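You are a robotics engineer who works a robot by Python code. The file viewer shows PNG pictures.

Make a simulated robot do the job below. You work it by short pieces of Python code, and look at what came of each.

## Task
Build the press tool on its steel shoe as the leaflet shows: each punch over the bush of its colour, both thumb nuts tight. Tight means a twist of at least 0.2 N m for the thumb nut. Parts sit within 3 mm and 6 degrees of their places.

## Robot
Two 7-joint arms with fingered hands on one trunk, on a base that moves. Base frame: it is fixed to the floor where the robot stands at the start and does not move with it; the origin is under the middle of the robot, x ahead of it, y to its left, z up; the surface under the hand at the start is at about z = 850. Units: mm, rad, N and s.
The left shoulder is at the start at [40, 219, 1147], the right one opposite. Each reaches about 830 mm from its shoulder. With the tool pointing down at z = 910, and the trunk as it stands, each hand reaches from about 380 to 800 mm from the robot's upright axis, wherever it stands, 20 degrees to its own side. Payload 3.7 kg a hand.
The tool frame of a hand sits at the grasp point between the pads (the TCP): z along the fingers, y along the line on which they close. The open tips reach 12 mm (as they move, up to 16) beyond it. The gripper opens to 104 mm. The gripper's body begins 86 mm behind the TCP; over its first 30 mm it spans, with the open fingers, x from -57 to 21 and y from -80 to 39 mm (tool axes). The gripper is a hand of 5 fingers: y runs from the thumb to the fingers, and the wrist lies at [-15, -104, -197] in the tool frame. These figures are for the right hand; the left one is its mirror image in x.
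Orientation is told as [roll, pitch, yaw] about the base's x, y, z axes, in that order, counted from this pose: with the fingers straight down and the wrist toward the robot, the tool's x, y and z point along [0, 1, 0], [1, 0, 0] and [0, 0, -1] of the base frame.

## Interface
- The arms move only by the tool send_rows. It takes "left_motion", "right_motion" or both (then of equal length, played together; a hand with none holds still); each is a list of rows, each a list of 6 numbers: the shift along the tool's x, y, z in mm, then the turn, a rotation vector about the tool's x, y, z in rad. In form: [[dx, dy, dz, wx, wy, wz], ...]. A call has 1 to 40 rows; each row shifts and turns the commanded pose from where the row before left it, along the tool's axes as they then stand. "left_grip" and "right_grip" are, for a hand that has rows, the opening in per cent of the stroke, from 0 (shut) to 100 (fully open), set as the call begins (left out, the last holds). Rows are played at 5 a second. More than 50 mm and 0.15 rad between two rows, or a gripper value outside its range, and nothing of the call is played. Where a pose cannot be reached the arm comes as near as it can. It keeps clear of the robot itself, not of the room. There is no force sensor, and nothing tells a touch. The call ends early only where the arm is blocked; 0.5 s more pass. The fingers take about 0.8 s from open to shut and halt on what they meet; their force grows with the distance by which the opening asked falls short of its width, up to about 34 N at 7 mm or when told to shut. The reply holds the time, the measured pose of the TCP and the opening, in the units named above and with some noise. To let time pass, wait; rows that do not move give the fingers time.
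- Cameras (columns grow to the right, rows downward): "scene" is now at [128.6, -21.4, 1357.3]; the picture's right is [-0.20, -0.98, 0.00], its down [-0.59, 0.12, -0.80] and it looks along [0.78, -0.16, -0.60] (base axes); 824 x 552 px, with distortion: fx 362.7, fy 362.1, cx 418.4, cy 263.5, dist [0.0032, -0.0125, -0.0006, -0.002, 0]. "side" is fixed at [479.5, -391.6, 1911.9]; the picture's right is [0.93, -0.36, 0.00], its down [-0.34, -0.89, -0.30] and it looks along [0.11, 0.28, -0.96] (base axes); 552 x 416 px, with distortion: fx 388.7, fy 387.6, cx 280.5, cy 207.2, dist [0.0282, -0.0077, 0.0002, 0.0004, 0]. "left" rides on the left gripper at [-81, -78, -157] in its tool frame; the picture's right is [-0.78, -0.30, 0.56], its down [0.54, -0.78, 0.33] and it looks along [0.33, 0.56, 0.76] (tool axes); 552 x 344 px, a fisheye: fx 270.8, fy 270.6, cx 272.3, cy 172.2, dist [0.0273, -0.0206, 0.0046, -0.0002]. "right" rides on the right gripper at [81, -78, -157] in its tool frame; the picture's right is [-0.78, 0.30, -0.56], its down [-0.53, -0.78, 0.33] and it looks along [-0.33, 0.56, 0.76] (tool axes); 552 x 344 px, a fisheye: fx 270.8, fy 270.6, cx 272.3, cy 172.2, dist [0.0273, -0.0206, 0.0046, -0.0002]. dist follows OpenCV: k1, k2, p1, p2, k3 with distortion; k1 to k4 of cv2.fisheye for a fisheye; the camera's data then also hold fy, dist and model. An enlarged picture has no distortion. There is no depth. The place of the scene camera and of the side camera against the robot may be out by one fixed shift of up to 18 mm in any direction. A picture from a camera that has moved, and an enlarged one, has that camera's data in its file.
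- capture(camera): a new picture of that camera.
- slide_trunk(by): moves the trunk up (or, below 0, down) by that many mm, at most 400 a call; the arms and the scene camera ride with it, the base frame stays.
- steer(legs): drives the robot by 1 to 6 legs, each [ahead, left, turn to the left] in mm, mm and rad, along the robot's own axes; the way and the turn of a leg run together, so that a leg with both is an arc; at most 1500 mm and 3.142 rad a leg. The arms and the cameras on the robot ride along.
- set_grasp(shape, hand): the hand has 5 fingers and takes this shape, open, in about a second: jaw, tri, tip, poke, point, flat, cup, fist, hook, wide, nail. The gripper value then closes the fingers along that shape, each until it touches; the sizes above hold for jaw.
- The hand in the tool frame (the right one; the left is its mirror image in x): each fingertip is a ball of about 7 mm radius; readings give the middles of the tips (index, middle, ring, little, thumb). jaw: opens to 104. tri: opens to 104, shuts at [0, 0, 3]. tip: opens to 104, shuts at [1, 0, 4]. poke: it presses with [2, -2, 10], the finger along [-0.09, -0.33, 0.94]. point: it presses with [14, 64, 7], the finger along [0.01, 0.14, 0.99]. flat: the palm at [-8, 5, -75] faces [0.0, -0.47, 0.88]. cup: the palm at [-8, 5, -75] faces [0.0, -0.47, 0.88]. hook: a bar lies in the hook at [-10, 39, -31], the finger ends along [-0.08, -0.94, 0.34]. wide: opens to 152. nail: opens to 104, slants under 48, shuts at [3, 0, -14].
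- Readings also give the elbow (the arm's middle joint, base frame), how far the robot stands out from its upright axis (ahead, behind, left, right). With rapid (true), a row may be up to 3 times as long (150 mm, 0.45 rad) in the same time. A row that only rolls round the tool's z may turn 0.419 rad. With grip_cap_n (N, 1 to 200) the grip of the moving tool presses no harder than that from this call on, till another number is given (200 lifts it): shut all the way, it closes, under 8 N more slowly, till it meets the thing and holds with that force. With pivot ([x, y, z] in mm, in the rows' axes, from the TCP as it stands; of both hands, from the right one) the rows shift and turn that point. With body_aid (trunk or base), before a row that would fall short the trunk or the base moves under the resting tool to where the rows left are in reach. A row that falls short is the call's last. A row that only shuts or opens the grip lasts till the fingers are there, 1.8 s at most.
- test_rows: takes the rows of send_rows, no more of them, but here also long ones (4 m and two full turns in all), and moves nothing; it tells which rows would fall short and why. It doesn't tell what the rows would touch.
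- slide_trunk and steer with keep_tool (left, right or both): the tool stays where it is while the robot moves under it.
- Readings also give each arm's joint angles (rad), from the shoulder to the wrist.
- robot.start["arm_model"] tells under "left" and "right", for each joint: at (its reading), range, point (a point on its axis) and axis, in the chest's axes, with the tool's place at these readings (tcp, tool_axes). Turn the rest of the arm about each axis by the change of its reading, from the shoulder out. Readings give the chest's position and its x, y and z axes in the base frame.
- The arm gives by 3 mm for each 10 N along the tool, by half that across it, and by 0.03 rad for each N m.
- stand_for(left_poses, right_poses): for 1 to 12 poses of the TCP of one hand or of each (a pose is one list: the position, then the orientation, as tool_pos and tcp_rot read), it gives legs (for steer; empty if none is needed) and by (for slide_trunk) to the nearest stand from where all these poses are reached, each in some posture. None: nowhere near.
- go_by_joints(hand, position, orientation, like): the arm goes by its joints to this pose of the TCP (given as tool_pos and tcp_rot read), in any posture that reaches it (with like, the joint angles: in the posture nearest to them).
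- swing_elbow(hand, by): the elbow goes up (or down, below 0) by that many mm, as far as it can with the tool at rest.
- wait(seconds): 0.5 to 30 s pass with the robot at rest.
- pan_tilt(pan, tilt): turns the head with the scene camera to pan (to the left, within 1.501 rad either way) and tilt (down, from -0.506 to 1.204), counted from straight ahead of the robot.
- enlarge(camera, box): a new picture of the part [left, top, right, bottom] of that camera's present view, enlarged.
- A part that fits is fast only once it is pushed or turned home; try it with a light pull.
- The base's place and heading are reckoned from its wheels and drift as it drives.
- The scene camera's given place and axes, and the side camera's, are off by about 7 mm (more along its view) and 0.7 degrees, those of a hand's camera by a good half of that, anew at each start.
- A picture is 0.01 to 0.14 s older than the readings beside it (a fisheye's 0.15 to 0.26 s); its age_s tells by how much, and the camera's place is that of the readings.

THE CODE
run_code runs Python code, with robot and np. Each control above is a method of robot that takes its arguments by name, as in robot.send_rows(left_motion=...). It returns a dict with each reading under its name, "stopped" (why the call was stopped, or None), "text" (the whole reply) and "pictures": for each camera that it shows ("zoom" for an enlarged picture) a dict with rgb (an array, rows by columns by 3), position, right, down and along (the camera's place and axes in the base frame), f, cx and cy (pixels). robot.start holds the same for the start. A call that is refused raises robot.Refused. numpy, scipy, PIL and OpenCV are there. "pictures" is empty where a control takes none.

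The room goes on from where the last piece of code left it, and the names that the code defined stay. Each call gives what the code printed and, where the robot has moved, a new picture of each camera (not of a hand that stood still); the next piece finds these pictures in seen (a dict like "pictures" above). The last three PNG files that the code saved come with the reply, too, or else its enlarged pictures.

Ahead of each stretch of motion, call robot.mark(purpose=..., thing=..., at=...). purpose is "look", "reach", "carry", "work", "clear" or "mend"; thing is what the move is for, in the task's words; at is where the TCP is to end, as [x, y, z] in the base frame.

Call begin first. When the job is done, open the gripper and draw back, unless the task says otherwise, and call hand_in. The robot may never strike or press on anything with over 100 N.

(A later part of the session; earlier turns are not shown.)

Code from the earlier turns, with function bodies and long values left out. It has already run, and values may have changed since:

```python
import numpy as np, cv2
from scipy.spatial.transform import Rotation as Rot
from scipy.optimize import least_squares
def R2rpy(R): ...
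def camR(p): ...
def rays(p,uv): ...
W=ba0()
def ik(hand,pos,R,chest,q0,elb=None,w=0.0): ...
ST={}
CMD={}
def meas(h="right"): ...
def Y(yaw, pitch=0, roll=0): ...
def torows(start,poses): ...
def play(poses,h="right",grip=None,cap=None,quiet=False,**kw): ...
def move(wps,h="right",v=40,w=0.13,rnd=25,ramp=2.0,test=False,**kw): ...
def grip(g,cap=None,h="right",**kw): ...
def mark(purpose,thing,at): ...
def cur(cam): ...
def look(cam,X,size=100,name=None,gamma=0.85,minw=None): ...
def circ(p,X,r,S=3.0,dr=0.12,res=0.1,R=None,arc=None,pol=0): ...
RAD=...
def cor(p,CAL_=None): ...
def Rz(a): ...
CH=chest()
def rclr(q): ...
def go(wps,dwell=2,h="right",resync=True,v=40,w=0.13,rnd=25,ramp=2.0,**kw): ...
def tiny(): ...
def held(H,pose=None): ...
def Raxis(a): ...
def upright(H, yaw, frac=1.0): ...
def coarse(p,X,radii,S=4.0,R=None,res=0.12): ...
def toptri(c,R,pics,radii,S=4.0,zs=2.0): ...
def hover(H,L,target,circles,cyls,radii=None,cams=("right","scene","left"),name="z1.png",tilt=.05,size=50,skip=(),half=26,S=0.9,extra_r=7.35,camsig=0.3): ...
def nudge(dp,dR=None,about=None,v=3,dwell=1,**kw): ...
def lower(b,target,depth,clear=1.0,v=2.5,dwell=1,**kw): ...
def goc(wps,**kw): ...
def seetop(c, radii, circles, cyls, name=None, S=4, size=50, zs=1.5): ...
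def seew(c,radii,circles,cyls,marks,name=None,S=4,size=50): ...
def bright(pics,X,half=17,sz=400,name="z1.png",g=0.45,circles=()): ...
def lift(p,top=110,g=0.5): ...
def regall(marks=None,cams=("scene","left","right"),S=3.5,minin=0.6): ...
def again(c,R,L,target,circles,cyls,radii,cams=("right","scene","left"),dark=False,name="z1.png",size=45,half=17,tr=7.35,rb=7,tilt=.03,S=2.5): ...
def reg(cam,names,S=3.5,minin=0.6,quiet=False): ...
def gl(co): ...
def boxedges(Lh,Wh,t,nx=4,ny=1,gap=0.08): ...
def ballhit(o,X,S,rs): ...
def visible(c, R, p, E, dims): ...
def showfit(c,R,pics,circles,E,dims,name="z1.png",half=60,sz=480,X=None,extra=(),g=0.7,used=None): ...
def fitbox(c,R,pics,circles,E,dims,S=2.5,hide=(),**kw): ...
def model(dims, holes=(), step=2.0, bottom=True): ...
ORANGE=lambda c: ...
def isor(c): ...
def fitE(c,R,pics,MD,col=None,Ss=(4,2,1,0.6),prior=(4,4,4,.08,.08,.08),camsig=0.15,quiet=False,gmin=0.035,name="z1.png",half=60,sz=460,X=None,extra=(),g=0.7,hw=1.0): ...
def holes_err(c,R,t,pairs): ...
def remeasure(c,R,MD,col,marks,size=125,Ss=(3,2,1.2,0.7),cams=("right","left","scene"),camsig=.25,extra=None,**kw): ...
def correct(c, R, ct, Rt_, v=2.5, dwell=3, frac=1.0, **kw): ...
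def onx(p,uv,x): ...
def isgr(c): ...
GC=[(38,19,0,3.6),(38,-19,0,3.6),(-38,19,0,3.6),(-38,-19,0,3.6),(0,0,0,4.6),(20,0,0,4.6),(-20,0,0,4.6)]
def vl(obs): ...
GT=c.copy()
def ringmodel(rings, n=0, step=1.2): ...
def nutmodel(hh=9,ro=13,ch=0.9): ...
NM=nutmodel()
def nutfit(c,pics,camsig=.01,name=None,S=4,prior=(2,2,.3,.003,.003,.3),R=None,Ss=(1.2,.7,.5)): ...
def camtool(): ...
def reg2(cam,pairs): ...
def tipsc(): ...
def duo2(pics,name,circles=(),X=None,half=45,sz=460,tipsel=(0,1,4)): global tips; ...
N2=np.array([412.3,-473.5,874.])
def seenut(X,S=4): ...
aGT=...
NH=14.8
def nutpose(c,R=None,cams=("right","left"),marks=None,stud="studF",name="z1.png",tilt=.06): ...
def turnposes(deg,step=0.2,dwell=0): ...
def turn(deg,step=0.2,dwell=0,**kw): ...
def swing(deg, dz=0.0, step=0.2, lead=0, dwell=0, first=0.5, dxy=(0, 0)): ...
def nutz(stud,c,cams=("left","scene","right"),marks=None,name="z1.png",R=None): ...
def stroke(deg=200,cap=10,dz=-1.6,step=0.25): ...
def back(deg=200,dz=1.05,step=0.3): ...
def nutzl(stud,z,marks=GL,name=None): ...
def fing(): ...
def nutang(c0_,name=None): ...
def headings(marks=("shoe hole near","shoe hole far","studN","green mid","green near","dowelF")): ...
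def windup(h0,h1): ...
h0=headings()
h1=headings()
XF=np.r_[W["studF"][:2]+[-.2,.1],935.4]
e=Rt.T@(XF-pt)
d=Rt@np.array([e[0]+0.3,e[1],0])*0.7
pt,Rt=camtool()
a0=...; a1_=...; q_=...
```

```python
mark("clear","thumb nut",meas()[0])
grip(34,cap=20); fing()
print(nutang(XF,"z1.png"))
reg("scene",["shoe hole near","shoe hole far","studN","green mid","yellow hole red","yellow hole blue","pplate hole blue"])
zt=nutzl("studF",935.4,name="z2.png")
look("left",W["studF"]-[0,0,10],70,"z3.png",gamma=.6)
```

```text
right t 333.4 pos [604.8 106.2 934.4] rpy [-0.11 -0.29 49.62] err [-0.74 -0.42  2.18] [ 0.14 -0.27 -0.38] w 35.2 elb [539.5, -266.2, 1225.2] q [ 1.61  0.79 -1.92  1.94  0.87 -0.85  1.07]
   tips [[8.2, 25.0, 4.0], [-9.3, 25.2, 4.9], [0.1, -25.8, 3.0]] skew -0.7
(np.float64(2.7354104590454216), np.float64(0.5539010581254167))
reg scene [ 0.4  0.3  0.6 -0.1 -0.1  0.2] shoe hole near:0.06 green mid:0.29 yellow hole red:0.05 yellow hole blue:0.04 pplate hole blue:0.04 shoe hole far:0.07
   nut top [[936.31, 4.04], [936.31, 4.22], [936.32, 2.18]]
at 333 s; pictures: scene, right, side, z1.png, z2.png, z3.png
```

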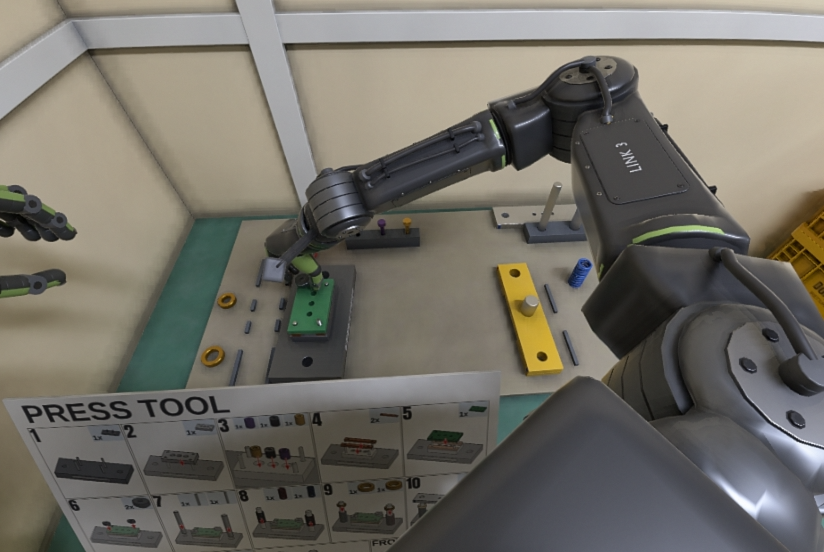

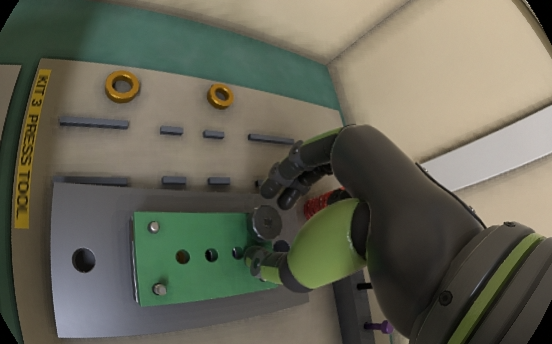

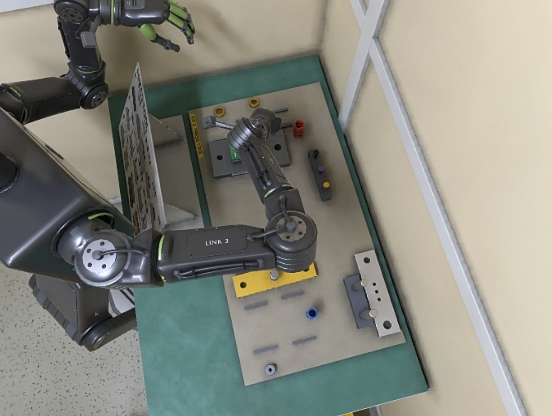

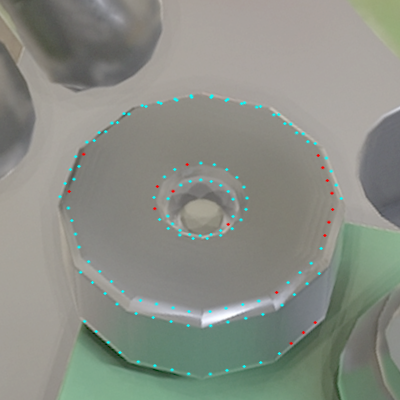

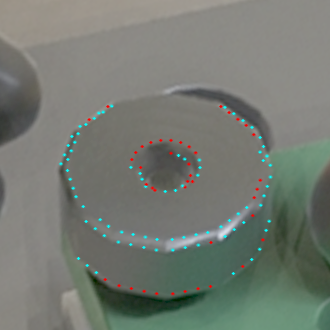

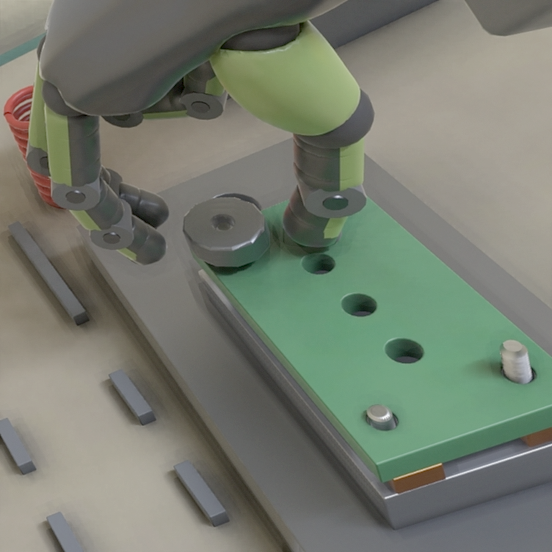

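```python
RN=Y(130); pa,Ra=meas(); gp=np.r_[(N2-RN@[0,0.3,0])[:2],0]
path=[(pa+[0,0,30],Ra),(np.array([580,40,978.]),Y(62)),(np.array([470,-300,965.]),Y(112)),(gp+[3,12,935],RN),(gp+[0,0,893],RN)]
r=move(path+[(gp+[0,0,873],RN)],test=True)
qq=np.array(ST["right_joint angles"])
for p_,R_ in path:
    qq,er,_=ik("right",p_,R_,CH,qq); print(qq,round(er,2),rclr(qq))
if "every row" in r["text"]:
    mark("reach","thumb nut",gp+[0,0,873])
    go(path,v=[18,38,48,42,16],rnd=18,dwell=3)
    e=seenut(N2,S=6)
    duo2([look(cam,N2,100) for cam in ("right","side")],"z2.png",circles=[(N2,12),(N2,4.2)],X=N2+[0,0,8])
```

```text
20 every row is in reach
right fingertips at the last pose, as now bent (base frame): [[387.0, -458.0, 869.0], [400.0, -447.0, 869.0], [433.0, -462.0, 929.0], [442.0, -456.0, 936.0], [426.0, -492.0, 871.0]]
[ 1.66  0.8  -1.91  1.96  0.95 -0.88  1.03] 0.0 (92, 168, 935)
[ 1.73  1.06 -1.95  2.12  1.14 -0.76  0.63] 0.0 (102, 193, 948)
[ 1.93  2.09 -1.98  2.01  2.02 -1.54 -1.55] 0.0 (102, 201, 935)
[ 1.8   2.21 -1.93  1.64  1.89 -1.86 -2.3 ] 0.0 (102, 212, 905)
[ 1.85  2.19 -2.07  1.54  1.85 -1.78 -2.4 ] 0.0 (102, 213, 863)
right t 338.5 pos [ 412.  -474.7  893.4] rpy [  0.23  -0.17 130.  ] err [-0.49 -0.97  0.4 ] [-0.02  0.29  0.  ] w 35.2 elb [227.2, -497.1, 1207.5] q [ 1.64  2.13 -2.02  1.55  1.97 -1.66 -2.44]
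fitE c [ 415.13 -475.01  874.01] rpy [-0.01  0.02  4.85] sd [0.07 0.19 0.28] [0.17 0.17 1.98] inl ['128/154'] cam [ 0. -0. -0.]
reg2 [-0.  -2.6  0.6  1.5  0.   0.1] [0.17]
in hand [-1.71 -1.67 17.79]
at 339 s; pictures: scene, right, side, z2.png
```

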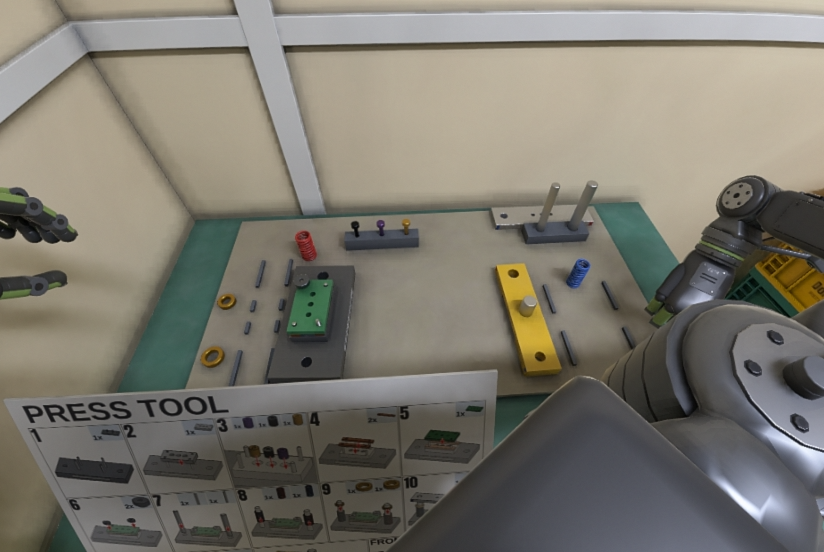

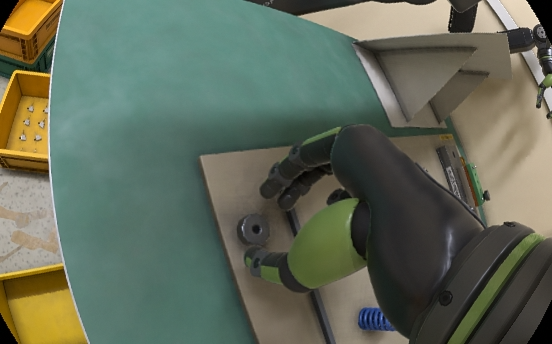

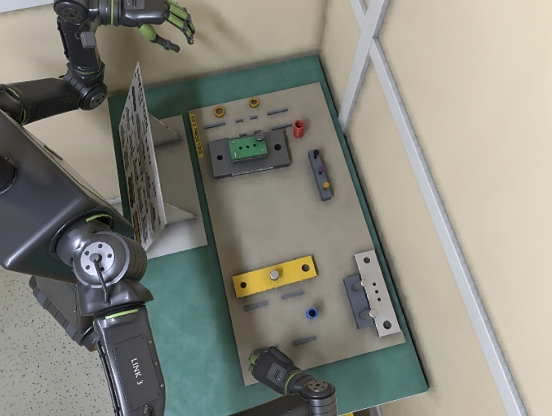

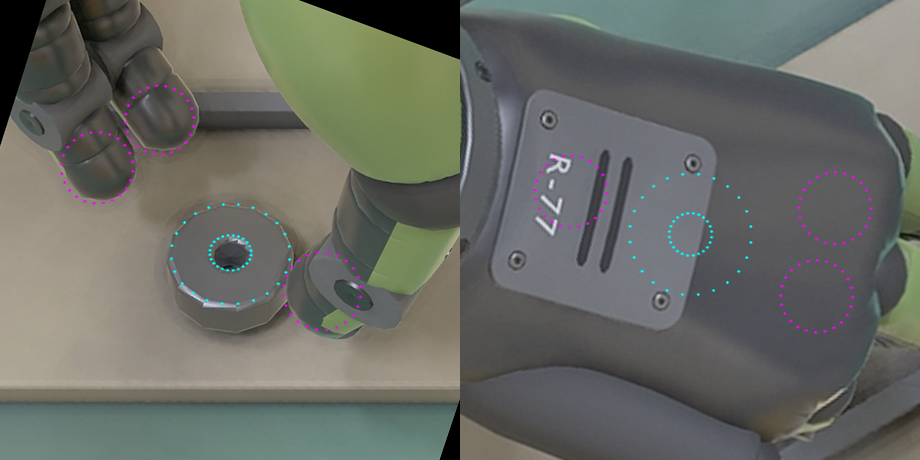

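```python
pt,Rt=camtool(); d=Rt@np.array([-2.0,-1.5,19.9]); pc,Rc=CMD["right"]
goc([(pc+[d[0],d[1],-8],Rc),(pc+d,Rc)],v=[6,6],ramp=1,rnd=2,dwell=3)
e=seenut(N2,S=5)
duo2([look("right",N2,100)],"z2.png",circles=[(N2,12),(N2,4.2)],X=N2)
if np.hypot(e[0],e[1])<2.2 and -3.3<e[2]<0.8:
    grip(10,cap=8); fing()
    mark("carry","thumb nut",W["studN"]+[0,0,15])
    pc,Rc=CMD["right"]
    goc([(pc+[0,0,12],Rc),(pc+[3,10,50],Rc)],v=[9,22],dwell=3); fing()
    pt,Rt=camtool(); X=pt+Rt@[0.3,0,-2]; p=look("right",X,50)
    c,R=nutfit(X,[p],S=3,prior=(2,2,1.0,.1,.1,.3),name="z1.png")
    HN=(Rt.T@(c-pt),Rt.T@R); print(HN[0])
```

```text
right t 340.2 pos [ 415.3 -474.4  873.9] rpy [  0.23  -0.17 130.  ] err [ 0.43 -0.82  0.81] [-0.02  0.29  0.  ] w 35.2 elb [233.7, -497.6, 1201.8] q [ 1.66  2.1  -2.1   1.51  1.98 -1.61 -2.46]
fitE c [ 415.14 -473.98  874.07] rpy [0.01 0.   8.86] sd [0.07 0.2  0.28] [0.17 0.17 1.78] inl ['115/148'] cam [-0.  0. -0.]
reg2 [-0.7 -2.3  0.4  1.3 -0.4  0.1] [0.15]
in hand [ 1.29 -0.4  -1.82]
right t 341.3 pos [ 415.1 -474.5  873.9] rpy [  0.23  -0.17 130.  ] err [ 0.23 -0.92  0.81] [-0.02  0.29  0.  ] w 20.7 elb [233.7, -497.6, 1201.8] q [ 1.66  2.1  -2.1   1.51  1.98 -1.61 -2.46]
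   tips [[9.1, 16.4, 4.4], [-8.6, 16.3, 3.9], [-0.3, -16.0, 2.7]] skew 1.0
right t 343.3 pos [ 418.4 -463.8  922.5] rpy [  0.23  -0.29 130.  ] err [ 0.53 -0.22 -0.59] [0.07 0.36 0.  ] w 20.7 elb [221.6, -495.1, 1213.8] q [ 1.65  2.15 -1.94  1.61  1.98 -1.73 -2.36]
   tips [[9.1, 16.4, 4.4], [-9.6, 17.0, 3.5], [0.2, -17.3, 3.6]] skew -0.8
fitE c [ 418.5  -462.49  924.77] rpy [-2.22  3.23  7.43] sd [0.09 0.46 0.66] [0.86 1.04 1.96] inl ['106/138'] cam [-0.  0. -0.]
[ 0.5  -0.23 -2.3 ]
at 343 s; pictures: scene, right, side, z2.png, z1.png
```

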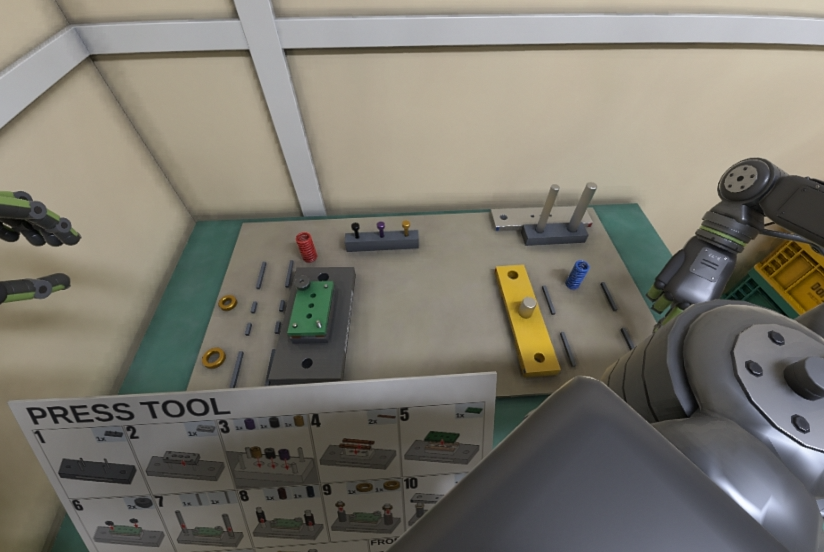

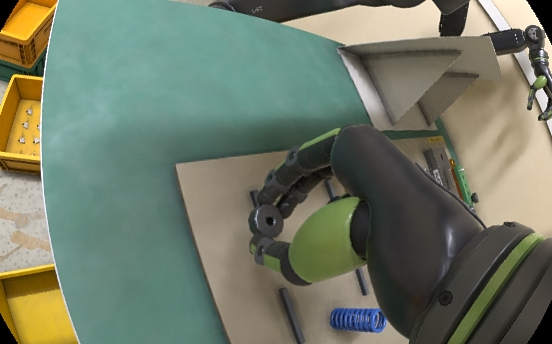

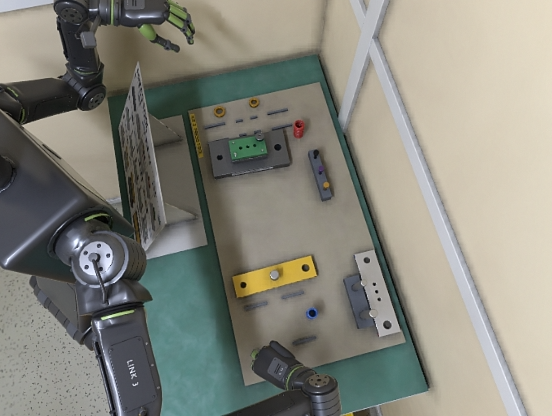

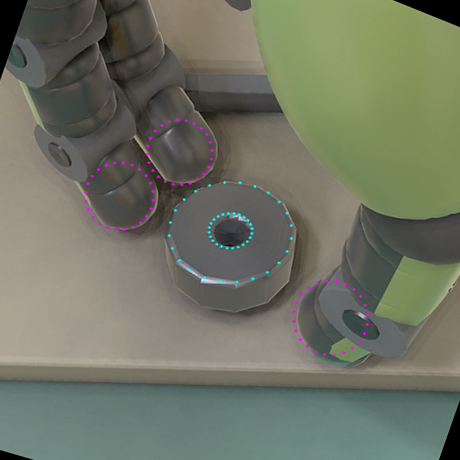

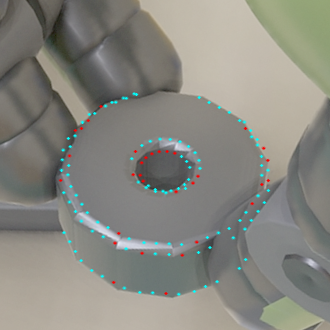

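```python
for cam in ("scene","left"): reg(cam,["shoe hole near","shoe hole far","studN","dowelF"])
pics=[look(cam,GT,140) for cam in ("scene","left")]
GD=(50,29,9.5); GM=model(GD,GC)
GT,RGT=fitE(GT,Rz(aGT),pics,GM,isgr,Ss=(2,1.2,.7),prior=(2,2,.3,.01,.01,.02),camsig=.2,name=None)
for nm,x_ in (("green near",-20),("green far",20),("green mid",0)): W[nm]=GT+RGT@[x_,0,0]
pa,Ra=meas(); RF=upright(HN,222,0.5); p1=W["studN"]+[0,0,14.8+5]-RF@HN[0]-[-1,0,1]
path=[(np.array([440,-390,962.]),Y(138)),(np.array([515,-100,975.]),Y(190)),(p1+[0,-25,20],RF),(p1+[0,0,12],RF),(p1,RF)]
r=move(path,test=True)
qq=np.array(ST["right_joint angles"])
for p_,R_ in path:
    qq,er,_=ik("right",p_,R_,CH,qq); print(qq,round(er,2),rclr(qq))
if "every row" in r["text"]:
    mark("carry","thumb nut",p1)
    go(path,v=[32,45,40,20,7],dwell=3)
    GMN=["shoe hole near","shoe hole far","dowelF","green mid","green near","green far"]
    regall(GMN,cams=("right",))
    c,R=held(HN,camtool())
    c,R,b=nutpose(c,R,marks=GMN,stud="studN",cams=("right","left","scene"))
```

```text
reg scene [ 0.   0.1  0.1 -0.3  0.4 -0.4] shoe hole near:0.03 shoe hole far:0.04 studN:0.05 dowelF:0.07
reg left [-0.2 -0.4 -0.1  0.8 -0.5 -1. ] shoe hole near:0.02 studN:0.05 dowelF:0.04
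fitE c [563.29  95.37 920.15] rpy [-0.06 -0.06 -9.98] sd [0.2  0.15 0.22] [0.16 0.09 0.05] inl ['337/350', '309/342'] cam [ 0.  -0.1  0.1 -0.   0.1 -0. ]
17 every row is in reach
right fingertips at the last pose, as now bent (base frame): [[517.0, 66.0, 945.0], [504.0, 79.0, 946.0], [512.0, 105.0, 1015.0], [505.0, 114.0, 1020.0], [535.0, 95.0, 946.0]]
[ 1.65  2.08 -1.83  1.84  2.01 -1.77 -2.16] 0.0 (102, 189, 932)
[ 1.58  1.04 -1.77  1.85  2.1  -1.69 -2.06] 0.0 (98, 151, 945)
[ 1.55  0.43 -1.75  1.46  2.05 -1.84 -2.37] 0.0 (72, 172, 940)
[ 1.54  0.35 -1.75  1.36  2.04 -1.84 -2.39] 0.0 (66, 175, 932)
[ 1.52  0.35 -1.76  1.35  2.03 -1.83 -2.4 ] 0.0 (64, 175, 920)
right t 348.9 pos [524.   83.1 948.7] rpy [  -1.49   -0.34 -138.14] err [ 0.89 -0.41 -0.8 ] [-0.35 -0.13 -0.14] w 19.3 elb [546.5, -123.7, 1214.2] q [ 1.54  0.35 -1.8   1.36  2.04 -1.8  -2.4 ]
reg right [ 1.  -0.4 -0.2  1.8 -0.8 -2.9] green mid:0.05 green far:0.20 shoe hole far:0.04 dowelF:0.38 green near:0.20
reg right [ 1.  -0.4 -0.2  1.8 -0.8 -2.8] green mid:0.05 green far:0.20 shoe hole far:0.04 dowelF:0.38 green near:0.20
reg left [ 0.5 -0.5  0.4  0.5 -0.1 -0.2] shoe hole near:0.01 green mid:0.04 green near:0.04 green far:0.13 dowelF:0.94
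reg scene [ 0.1  0.1  0.  -0.2  0.5 -0.2] shoe hole near:0.00
  top [522.91  82.14 948.66] moved [-1.47 -0.7  -1.13] ['1.20/q3', '0.36/q4', '1.65/q4']
fitE c [523.12  82.82 948.36] rpy [-0.09 -1.7  98.04] sd [0.18 0.16 0.26] [0.8  0.59 1.56] inl ['125/145', '36/57', '37/57'] cam [-0.1 -0.1  0.  -0.   0.1 -0.   0.1 -0.1  0. ]
  top z 948.36 bottom minus stud top [0.41 0.02 0.59]
  in hand [-0.28  0.71 -0.84]
at 349 s; pictures: scene, right, side, z1.png
```

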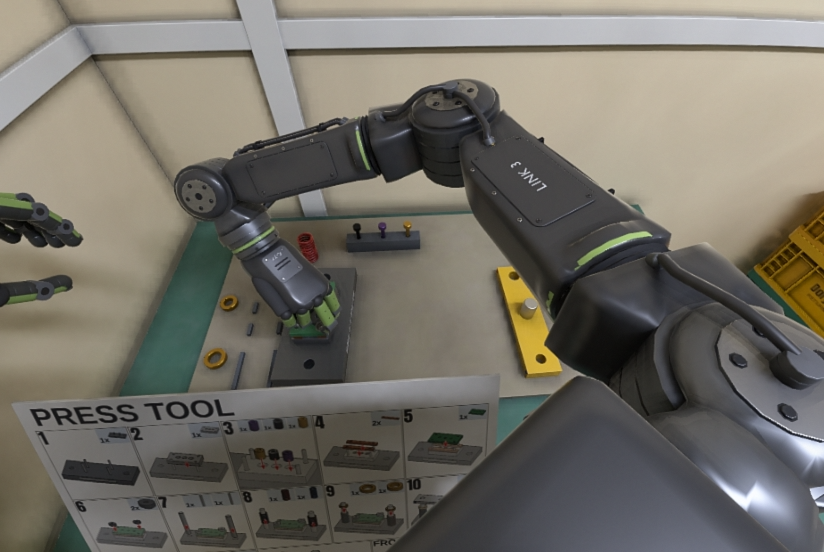

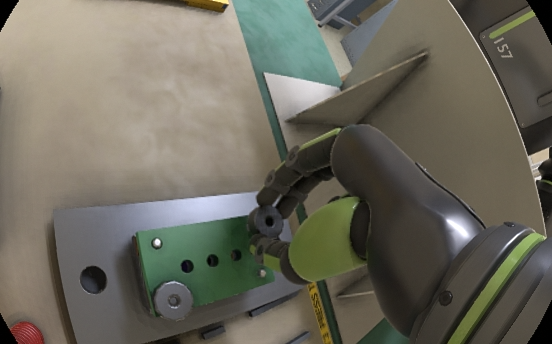

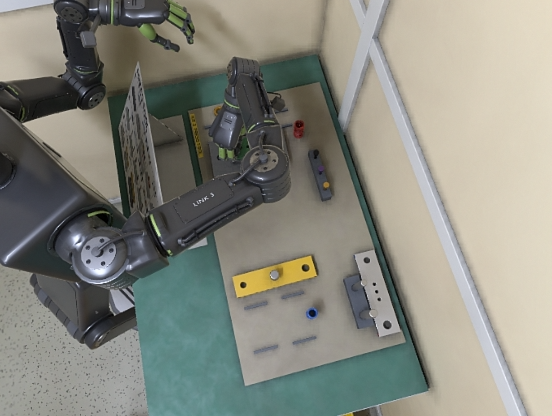

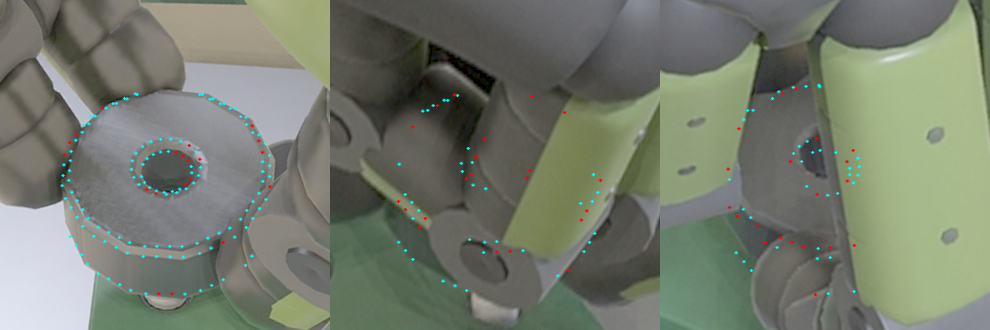

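```python
reg("scene",["shoe hole near","yellow hole red","yellow hole blue"])
reg("right",["shoe hole far","dowelF","green mid","green far","green near"])
pt,Rt=camtool(); X=pt+Rt@[0.4,-0.2,-2.4]
pics=[look(cam,X,55) for cam in ("right","scene")]
c1,R1=nutfit(X,pics[:1],S=2.5,prior=(2,2,.3,.08,.08,.3)); print(c1,c1-NH*R1[:,2]-W["studN"])
c,R=fitE(c1,R1,pics,NM,None,Ss=(1.5,1,.6),prior=(1,1,1,.05,.05,.3),camsig=.2,name="z1.png",half=20,sz=450,g=.5); print(c,c-NH*R[:,2]-W["studN"],Rt.T@(c-pt))
bright(pics,c,half=14,sz=450,name="z2.png",g=.6,circles=[(c,4.2),(c-[0,0,1.1],3.1),(c,12.1)])
```

```text
reg scene [ 0.1  0.2  0.6 -0.3  0.2  0.1] shoe hole near:0.04 yellow hole red:0.03 yellow hole blue:0.03
reg right [ 1.  -0.4 -0.2  1.7 -0.8 -2.9] green mid:0.06 green far:0.20 shoe hole far:0.04 dowelF:0.39 green near:0.19
fitE c [524.3   82.92 949.89] rpy [1.8  0.33 5.08] sd [0.22 0.08 0.29] [1.01 0.81 2.13] inl ['117/136'] cam [ 0. -0.  0.]
[524.3   82.92 949.89] [1.5  0.13 2.11]
fitE c [524.23  82.97 949.86] rpy [2.1  0.26 4.43] sd [0.18 0.16 0.25] [0.86 0.67 1.78] inl ['112/136', '49/79'] cam [-0.   0.1  0.   0.  -0.1 -0. ]
[524.23  82.97 949.86] [1.45 0.26 2.09] [ 0.31 -0.21 -2.36]
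at 349 s; pictures: z1.png, z2.png
```

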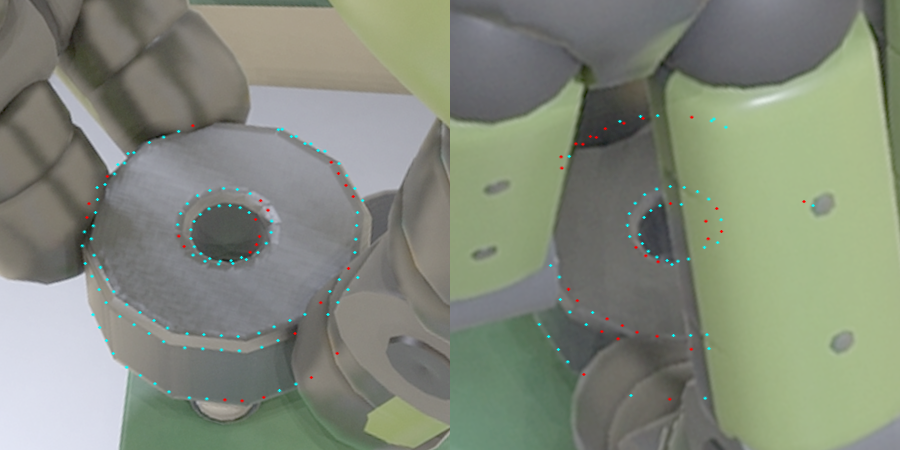

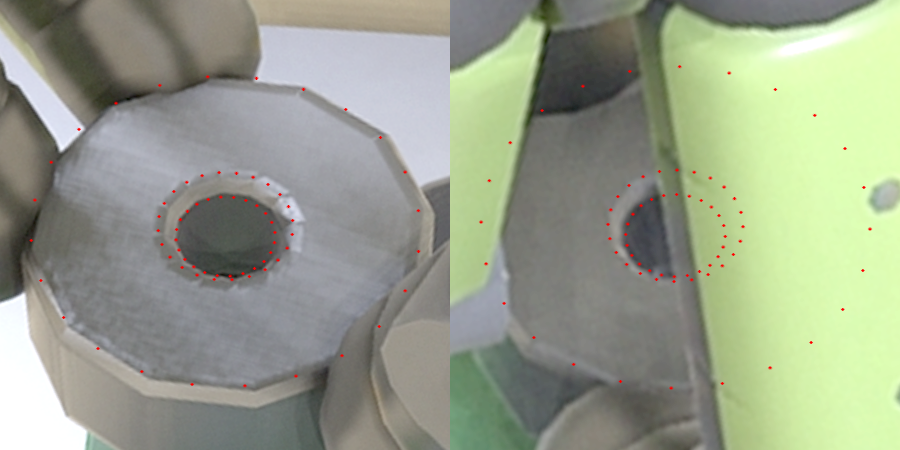

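```python
pc,Rc=CMD["right"]
goc([(pc+[-1.2,-0.4,-1.0],Rc),(pc+[-1.2,-0.4,-5.5],Rc)],v=[1,1.6],ramp=1,rnd=0,dwell=3)
def nutR(R,stud="studN",marks=("shoe hole far","dowelF","green mid","green far","green near"),zin=-2.4):
    reg("right",list(marks)); pt,Rt=camtool(); X=pt+Rt@[0.4,-0.2,zin]; p=look("right",X,55); best=None
    c_,R_=nutfit(X,[p],S=2.5,prior=(2,2,.3,.06,.06,.3),R=R,name="z1.png")
    print("  top",c_,"bottom-stud",c_-NH*R_[:,2]-W[stud],"in hand",Rt.T@(c_-pt)); return c_,R_
c,R=nutR(R@Rz(np.radians(8))); fing()
```

```text
right t 350.7 pos [522.9  83.5 943.7] rpy [  -1.49   -0.34 -138.14] err [ 0.99  0.39 -0.3 ] [-0.35 -0.13 -0.14] w 15.9 elb [549.5, -123.1, 1212.9] q [ 1.53  0.35 -1.8   1.36  2.04 -1.79 -2.4 ]
reg right [-1.4 -0.1  1.6  2.1  0.5  0.1] green mid:0.05 green far:0.21 shoe hole far:0.07 dowelF:0.30 green near:0.27
fitE c [521.73  82.68 944.37] rpy [ 2.26 -3.38  5.61] sd [0.22 0.08 0.29] [0.98 0.8  2.18] inl ['103/124'] cam [-0.  0. -0.]
  top [521.73  82.68 944.37] bottom-stud [-0.14  0.1  -3.37] in hand [ 0.55 -0.56 -2.41]
   tips [[9.2, 14.6, 3.5], [-9.1, 14.2, 2.8], [0.4, -15.0, 2.9]] skew -0.7
at 351 s; pictures: scene, right, side, z1.png
```

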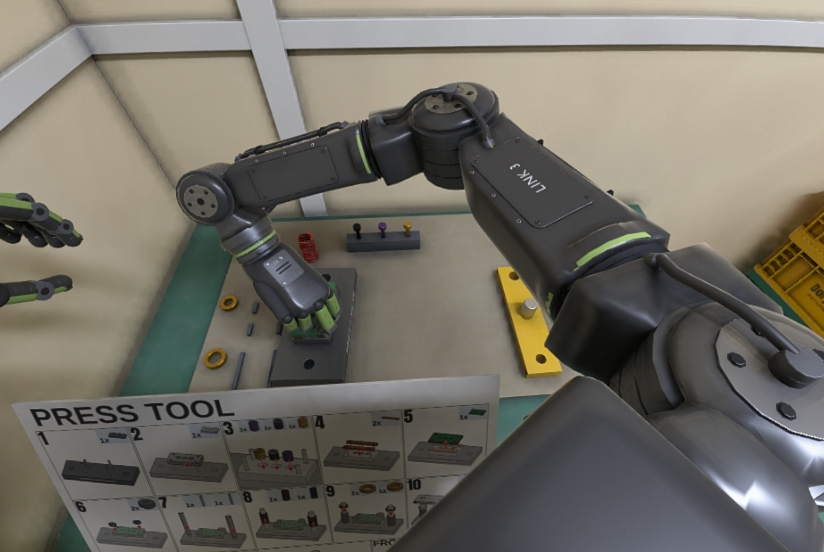

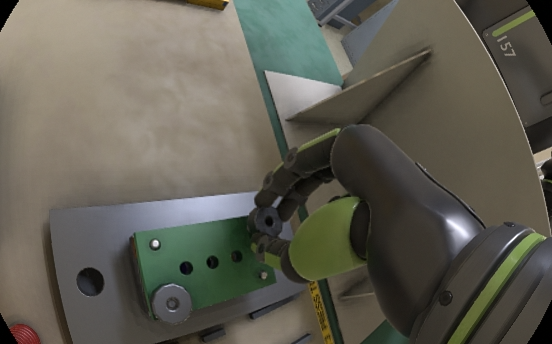

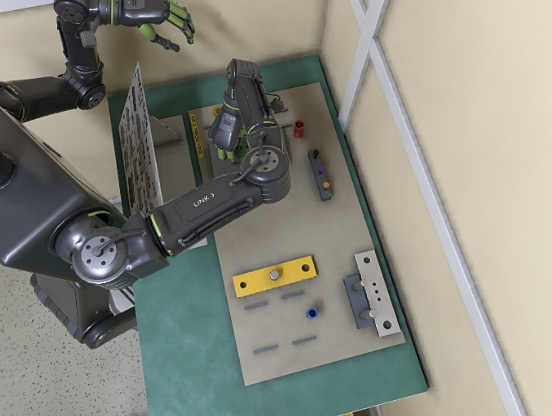

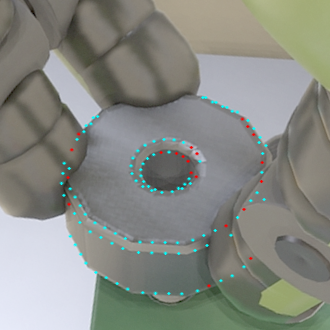

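```python
ax=R[:,2]; v_=np.cross(ax,[0,0,1.]); dR=Rot.from_rotvec(v_*0.5).as_matrix()
nudge([0.3,0,-6.6],dR=dR,about=c-NH*0.8*ax,v=1.8,dwell=3)
print(np.degrees(R2rpy(CMD["right"][1])))
c,R=nutR(dR@R,zin=-2.8); fing()
```

```text
right t 352.4 pos [522.   83.3 939.7] rpy [  -1.38   -2.18 -138.14] err [-0.52 -0.06  2.33] [-0.38 -0.42 -0.12] w 16.4 elb [544.2, -116.5, 1207.5] q [ 1.51  0.32 -1.8   1.31  2.04 -1.82 -2.42]
[  -1.94   -2.24 -137.99]
reg right [-0.  -0.8  1.   2.1 -0.5 -0.7] shoe hole far:0.02 green mid:0.07 green far:0.20 green near:0.16 dowelF:0.23
fitE c [523.29  83.12 940.15] rpy [ 0.96 -0.87  5.9 ] sd [0.23 0.08 0.29] [0.97 0.78 2.15] inl ['109/127'] cam [ 0. -0. -0.]
  top [523.29  83.12 940.15] bottom-stud [ 0.81  0.15 -7.63] in hand [ 1.34 -0.76 -2.88]
   tips [[9.2, 14.6, 3.5], [-9.1, 14.2, 2.8], [-0.5, -15.4, 2.8]] skew 1.1
at 352 s; pictures: scene, right, side, z1.png
```

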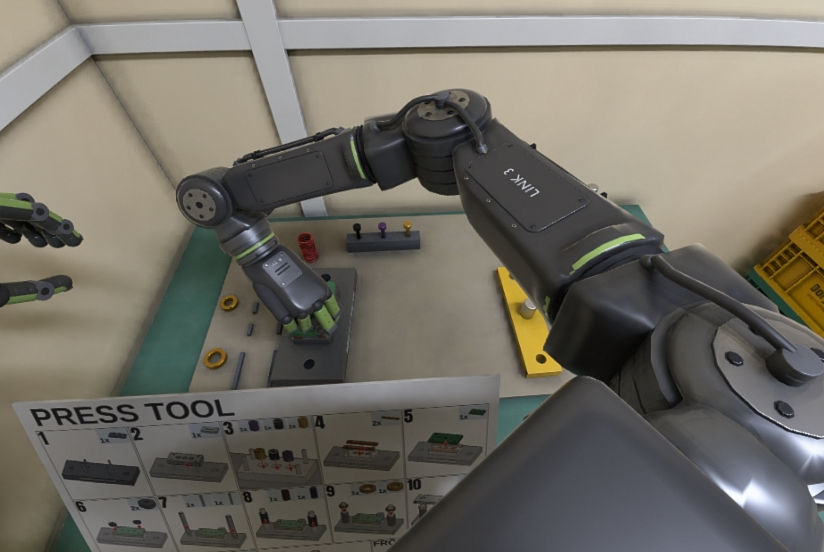

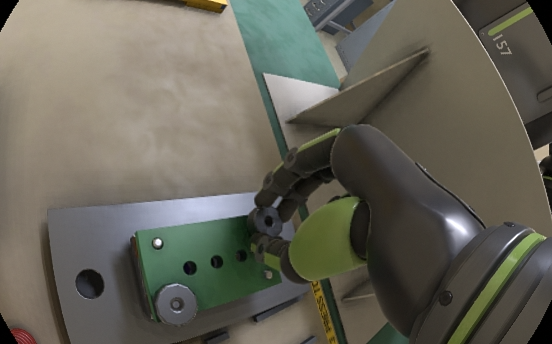

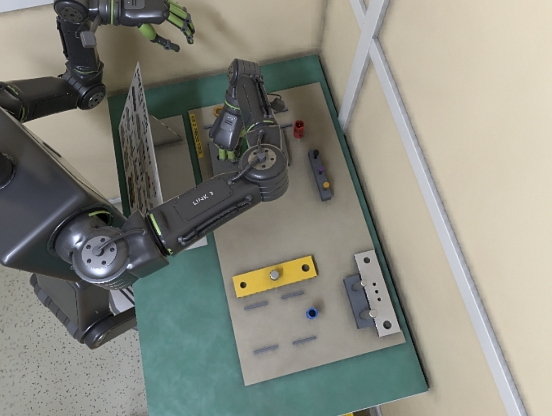

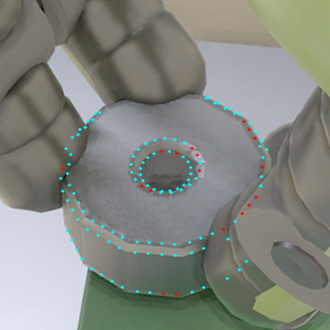

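```python
pc,Rc=CMD["right"]; n_=26; w_=np.r_[.5,np.ones(n_-2),.5]; a_=np.cumsum(w_)/w_.sum()*np.radians(-197)
ps_=[(pc+[0.3*k/n_,0,-0.6*k/n_],Rz(x_)@Rc) for k,x_ in enumerate(a_)]; ps_+=[ps_[-1]]*2
t_=robot.test_rows(right_motion=np.round(torows(CMD["right"],ps_),5).tolist())["text"]; print(t_[:120])
qq=np.array(ST["right_joint angles"])
for p_,R_ in ps_[::3]:
    qq,er,_=ik("right",p_,R_,CH,qq); print(qq,round(er,2),rclr(qq))
```

```text
every row is in reach
right fingertips at the last pose, as now bent (base frame): [[532.0, 98.0, 934.0], [539.0, 82.0, 
[ 1.5   0.33 -1.79  1.3   2.07 -1.8  -2.39] 0.0 (62, 171, 910)
[ 1.49  0.45 -1.76  1.34  2.17 -1.64 -2.09] 0.0 (68, 161, 910)
[ 1.48  0.59 -1.75  1.46  2.22 -1.4  -1.79] 0.0 (76, 149, 910)
[ 1.49  0.73 -1.77  1.62  2.19 -1.12 -1.45] 0.0 (84, 157, 910)
[ 1.53  0.85 -1.84  1.82  2.05 -0.8  -1.02] 0.0 (90, 182, 910)
[ 1.55  0.93 -1.88  2.    1.57 -0.6  -0.29] 0.0 (93, 195, 910)
[ 1.46  0.95 -1.81  2.16  0.94 -0.74  0.58] 0.01 (57, 198, 910)
[ 1.36  0.88 -1.71  2.26  0.63 -1.1   1.15] 0.0 (37, 195, 910)
[ 1.3   0.73 -1.67  2.27  0.55 -1.5   1.56] 0.0 (34, 191, 910)
[ 1.29  0.71 -1.66  2.26  0.56 -1.57  1.62] 0.0 (30, 191, 910)
at 352 s; pictures: scene, side
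```

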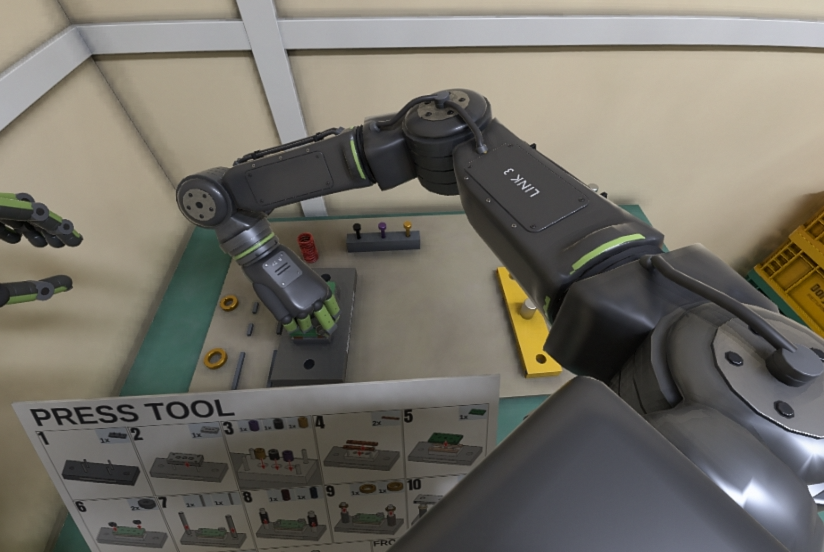

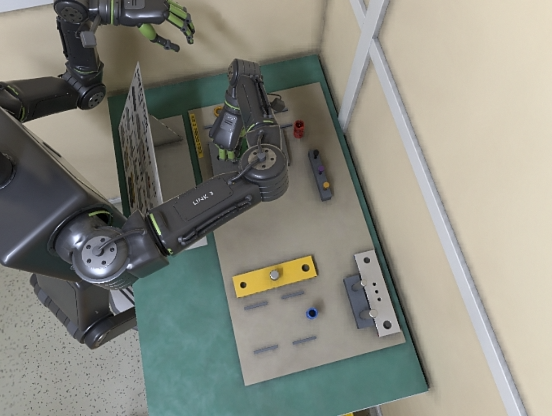

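```python
mark("work","thumb nut",meas()[0])
play(ps_); fing()
GLN=["shoe hole near","green mid","green far","shoe hole far"]
zt=nutzl("studN",939.2,marks=GLN,name="z1.png")
look("side",np.array([400,100,1090.]),300,"z2.png")
```

```text
right t 358.1 pos [522.3  82.5 939.4] rpy [-2.12 -2.41 24.98] err [-0.51 -0.86  2.61] [-0.09 -0.23 -0.03] w 15.6 elb [546.0, -235.2, 1186.3] q [ 1.42  0.69 -1.79  2.27  0.59 -1.52  1.71]
   tips [[9.2, 14.6, 3.5], [-7.4, 14.4, 3.7], [-0.5, -15.4, 2.8]] skew 2.7
   nut top [[939.62, 24.27], [939.56, 18.22], [939.58, 21.56]]
at 358 s; pictures: scene, right, side, z1.png, z2.png
```

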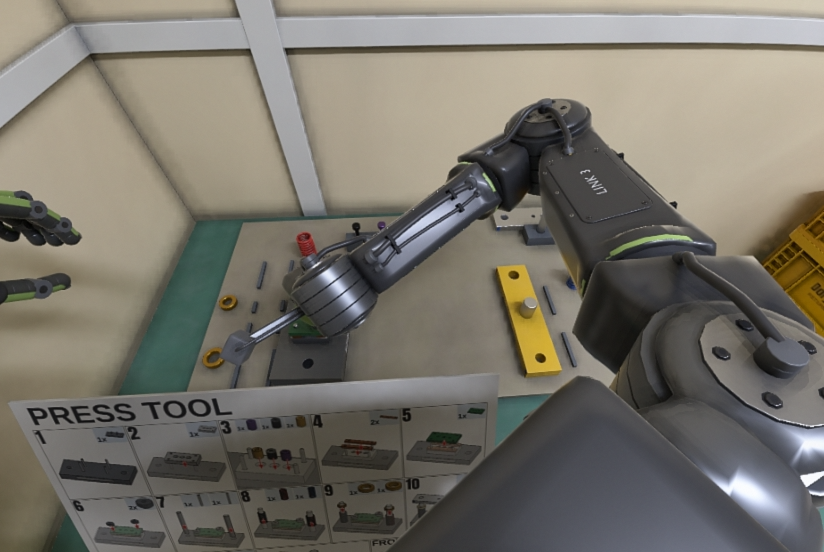

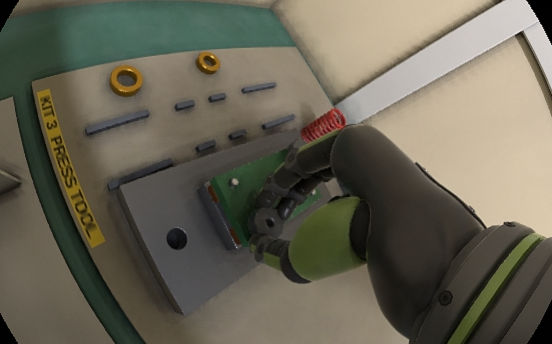

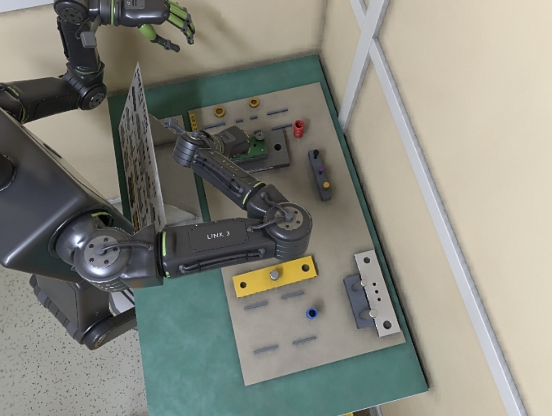

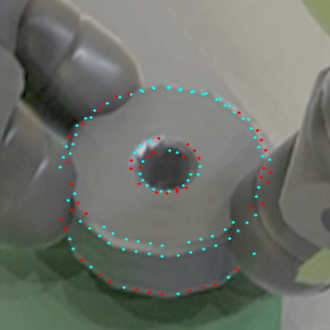

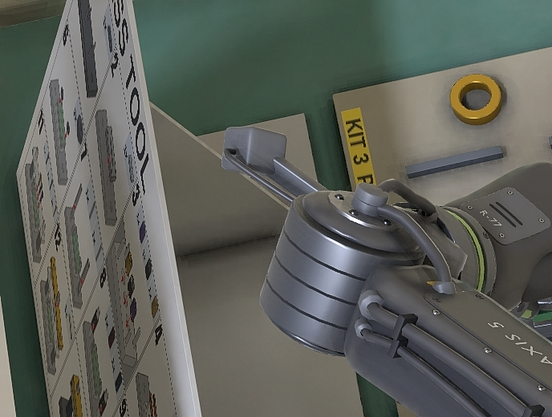

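```python
pc,Rc=CMD["right"]; ps_=[(pc+[0,0,0.3],Y(27))]; sv=CMD["right"]; CMD["right"]=ps_[0]; ps_+=swing(195,step=0.3,dwell=1); CMD["right"]=sv
play(ps_,grip=32)
for k in range(6):
    stroke(197,dz=-1.2 if k==0 else -0.55); fing()
    zn=nutzl("studN",zt-0.5,marks=GLN,name="z1.png")
    stop=zt-zn<0.1 or zn<936.45; zt=zn
    if stop: break
    if k<5: back(197,dz=0)
```

```text
right t 361.5 pos [521.   84.2 936.4] rpy [   0.4    -0.17 -137.74] err [-1.81  0.84 -0.69] [-0.41 -0.14  0.26] w 33.7 elb [545.4, -113.6, 1214.9] q [ 1.53  0.32 -1.82  1.36  2.03 -1.78 -2.39]
right t 365.6 pos [521.9  81.  935.5] rpy [-0.52  0.   24.87] err [-0.91 -2.36 -0.39] [-0.47 -0.22 -0.13] w 20.9 elb [540.8, -242.0, 1181.4] q [ 1.38  0.72 -1.74  2.25  0.62 -1.49  1.67]
   tips [[9.6, 16.5, 4.7], [-9.1, 15.3, 2.1], [-0.5, -16.8, 1.8]] skew 1.3
   nut top [[939.05, 9.49], [938.99, 14.37], [938.99, 12.56]]
right t 368.8 pos [521.3  84.5 937.1] rpy [   0.52    0.11 -137.74] err [-1.51  1.14  1.21] [-0.31 -0.43  0.26] w 34.2 elb [546.8, -115.3, 1211.8] q [ 1.53  0.32 -1.83  1.36  2.02 -1.78 -2.39]
right t 372.9 pos [521.1  82.4 936.2] rpy [ 0.11 -0.11 25.04] err [-1.71 -0.96  0.86] [ 0.15 -0.06  0.04] w 20.9 elb [542.4, -245.2, 1182.9] q [ 1.4   0.73 -1.75  2.26  0.62 -1.47  1.68]
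   tips [[7.3, 17.6, 3.3], [-10.2, 15.9, 4.0], [0.5, -17.3, 2.7]] skew -3.3
   nut top [[938.72, 27.68], [938.64, 17.42], [938.63, 15.43]]
right t 376.0 pos [522.2  83.5 936. ] rpy [   0.17    0.11 -137.62] err [-0.61  0.14  0.66] [-0.05 -0.2   0.38] w 34.5 elb [543.5, -115.9, 1217.2] q [ 1.55  0.33 -1.84  1.36  2.04 -1.77 -2.4 ]
right t 380.0 pos [522.4  82.1 935.4] rpy [ 0.   -0.11 25.5 ] err [-0.41 -1.26  0.61] [ 0.05 -0.1   0.5 ] w 19.5 elb [542.0, -241.6, 1187.9] q [ 1.41  0.72 -1.77  2.26  0.62 -1.46  1.68]
   tips [[8.1, 15.6, 3.7], [-9.1, 15.5, 2.9], [-1.1, -16.6, 3.5]] skew 1.1
   nut top [[938.18, 19.92], [938.11, 16.3], [938.09, 17.99]]
right t 383.0 pos [521.4  84.2 934.8] rpy [   0.4     0.23 -137.57] err [-1.41  0.84  0.01] [-0.14 -0.44  0.43] w 33.3 elb [546.4, -114.4, 1213.2] q [ 1.54  0.32 -1.83  1.36  2.03 -1.78 -2.39]
right t 387.5 pos [522.5  81.6 934.8] rpy [-0.17 -0.11 25.38] err [-0.31 -1.76  0.56] [-0.11 -0.18  0.38] w 19.8 elb [540.8, -242.9, 1178.9] q [ 1.38  0.73 -1.74  2.25  0.62 -1.48  1.66]
   tips [[8.0, 15.8, 3.3], [-8.5, 15.6, 2.9], [0.2, -17.5, 1.3]] skew -0.8
   nut top [[937.66, 27.19], [937.67, 19.54], [937.66, 18.81]]
right t 390.7 pos [522.1  85.  935.3] rpy [   0.52   -0.06 -137.68] err [-0.71  1.64  1.06] [-0.42 -0.3   0.32] w 35.0 elb [546.6, -111.4, 1217.9] q [ 1.55  0.32 -1.85  1.35  2.04 -1.77 -2.4 ]
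right t 394.8 pos [522.7  82.5 934.9] rpy [ 0.06  0.29 25.32] err [-0.11 -0.86  1.21] [-0.07  0.28  0.32] w 18.7 elb [540.0, -245.9, 1184.9] q [ 1.39  0.73 -1.75  2.25  0.62 -1.47  1.67]
   tips [[7.6, 15.9, 3.6], [-8.4, 15.7, 2.6], [-1.3, -16.5, 3.2]] skew 1.6
   nut top [[937.01, 22.21], [937.08, 17.32], [937.04, 23.22]]
right t 397.9 pos [522.7  84.4 934.5] rpy [   0.23   -0.11 -137.45] err [-0.11  1.04  0.81] [-0.25 -0.07  0.55] w 34.2 elb [544.5, -115.4, 1213.2] q [ 1.52  0.32 -1.83  1.35  2.01 -1.78 -2.4 ]
right t 402.1 pos [521.8  82.7 934.2] rpy [ 0.11 -0.34 25.61] err [-1.01 -0.66  1.06] [ 0.25 -0.26  0.61] w 18.8 elb [540.6, -247.7, 1177.2] q [ 1.35  0.73 -1.73  2.25  0.59 -1.47  1.66]
   tips [[9.3, 14.7, 3.8], [-8.9, 16.1, 2.6], [-1.0, -17.1, 2.4]] skew 2.1
   nut top [[936.32, 22.12], [936.31, 21.78], [936.31, 20.93]]
at 402 s; pictures: scene, right, side, z1.png
```

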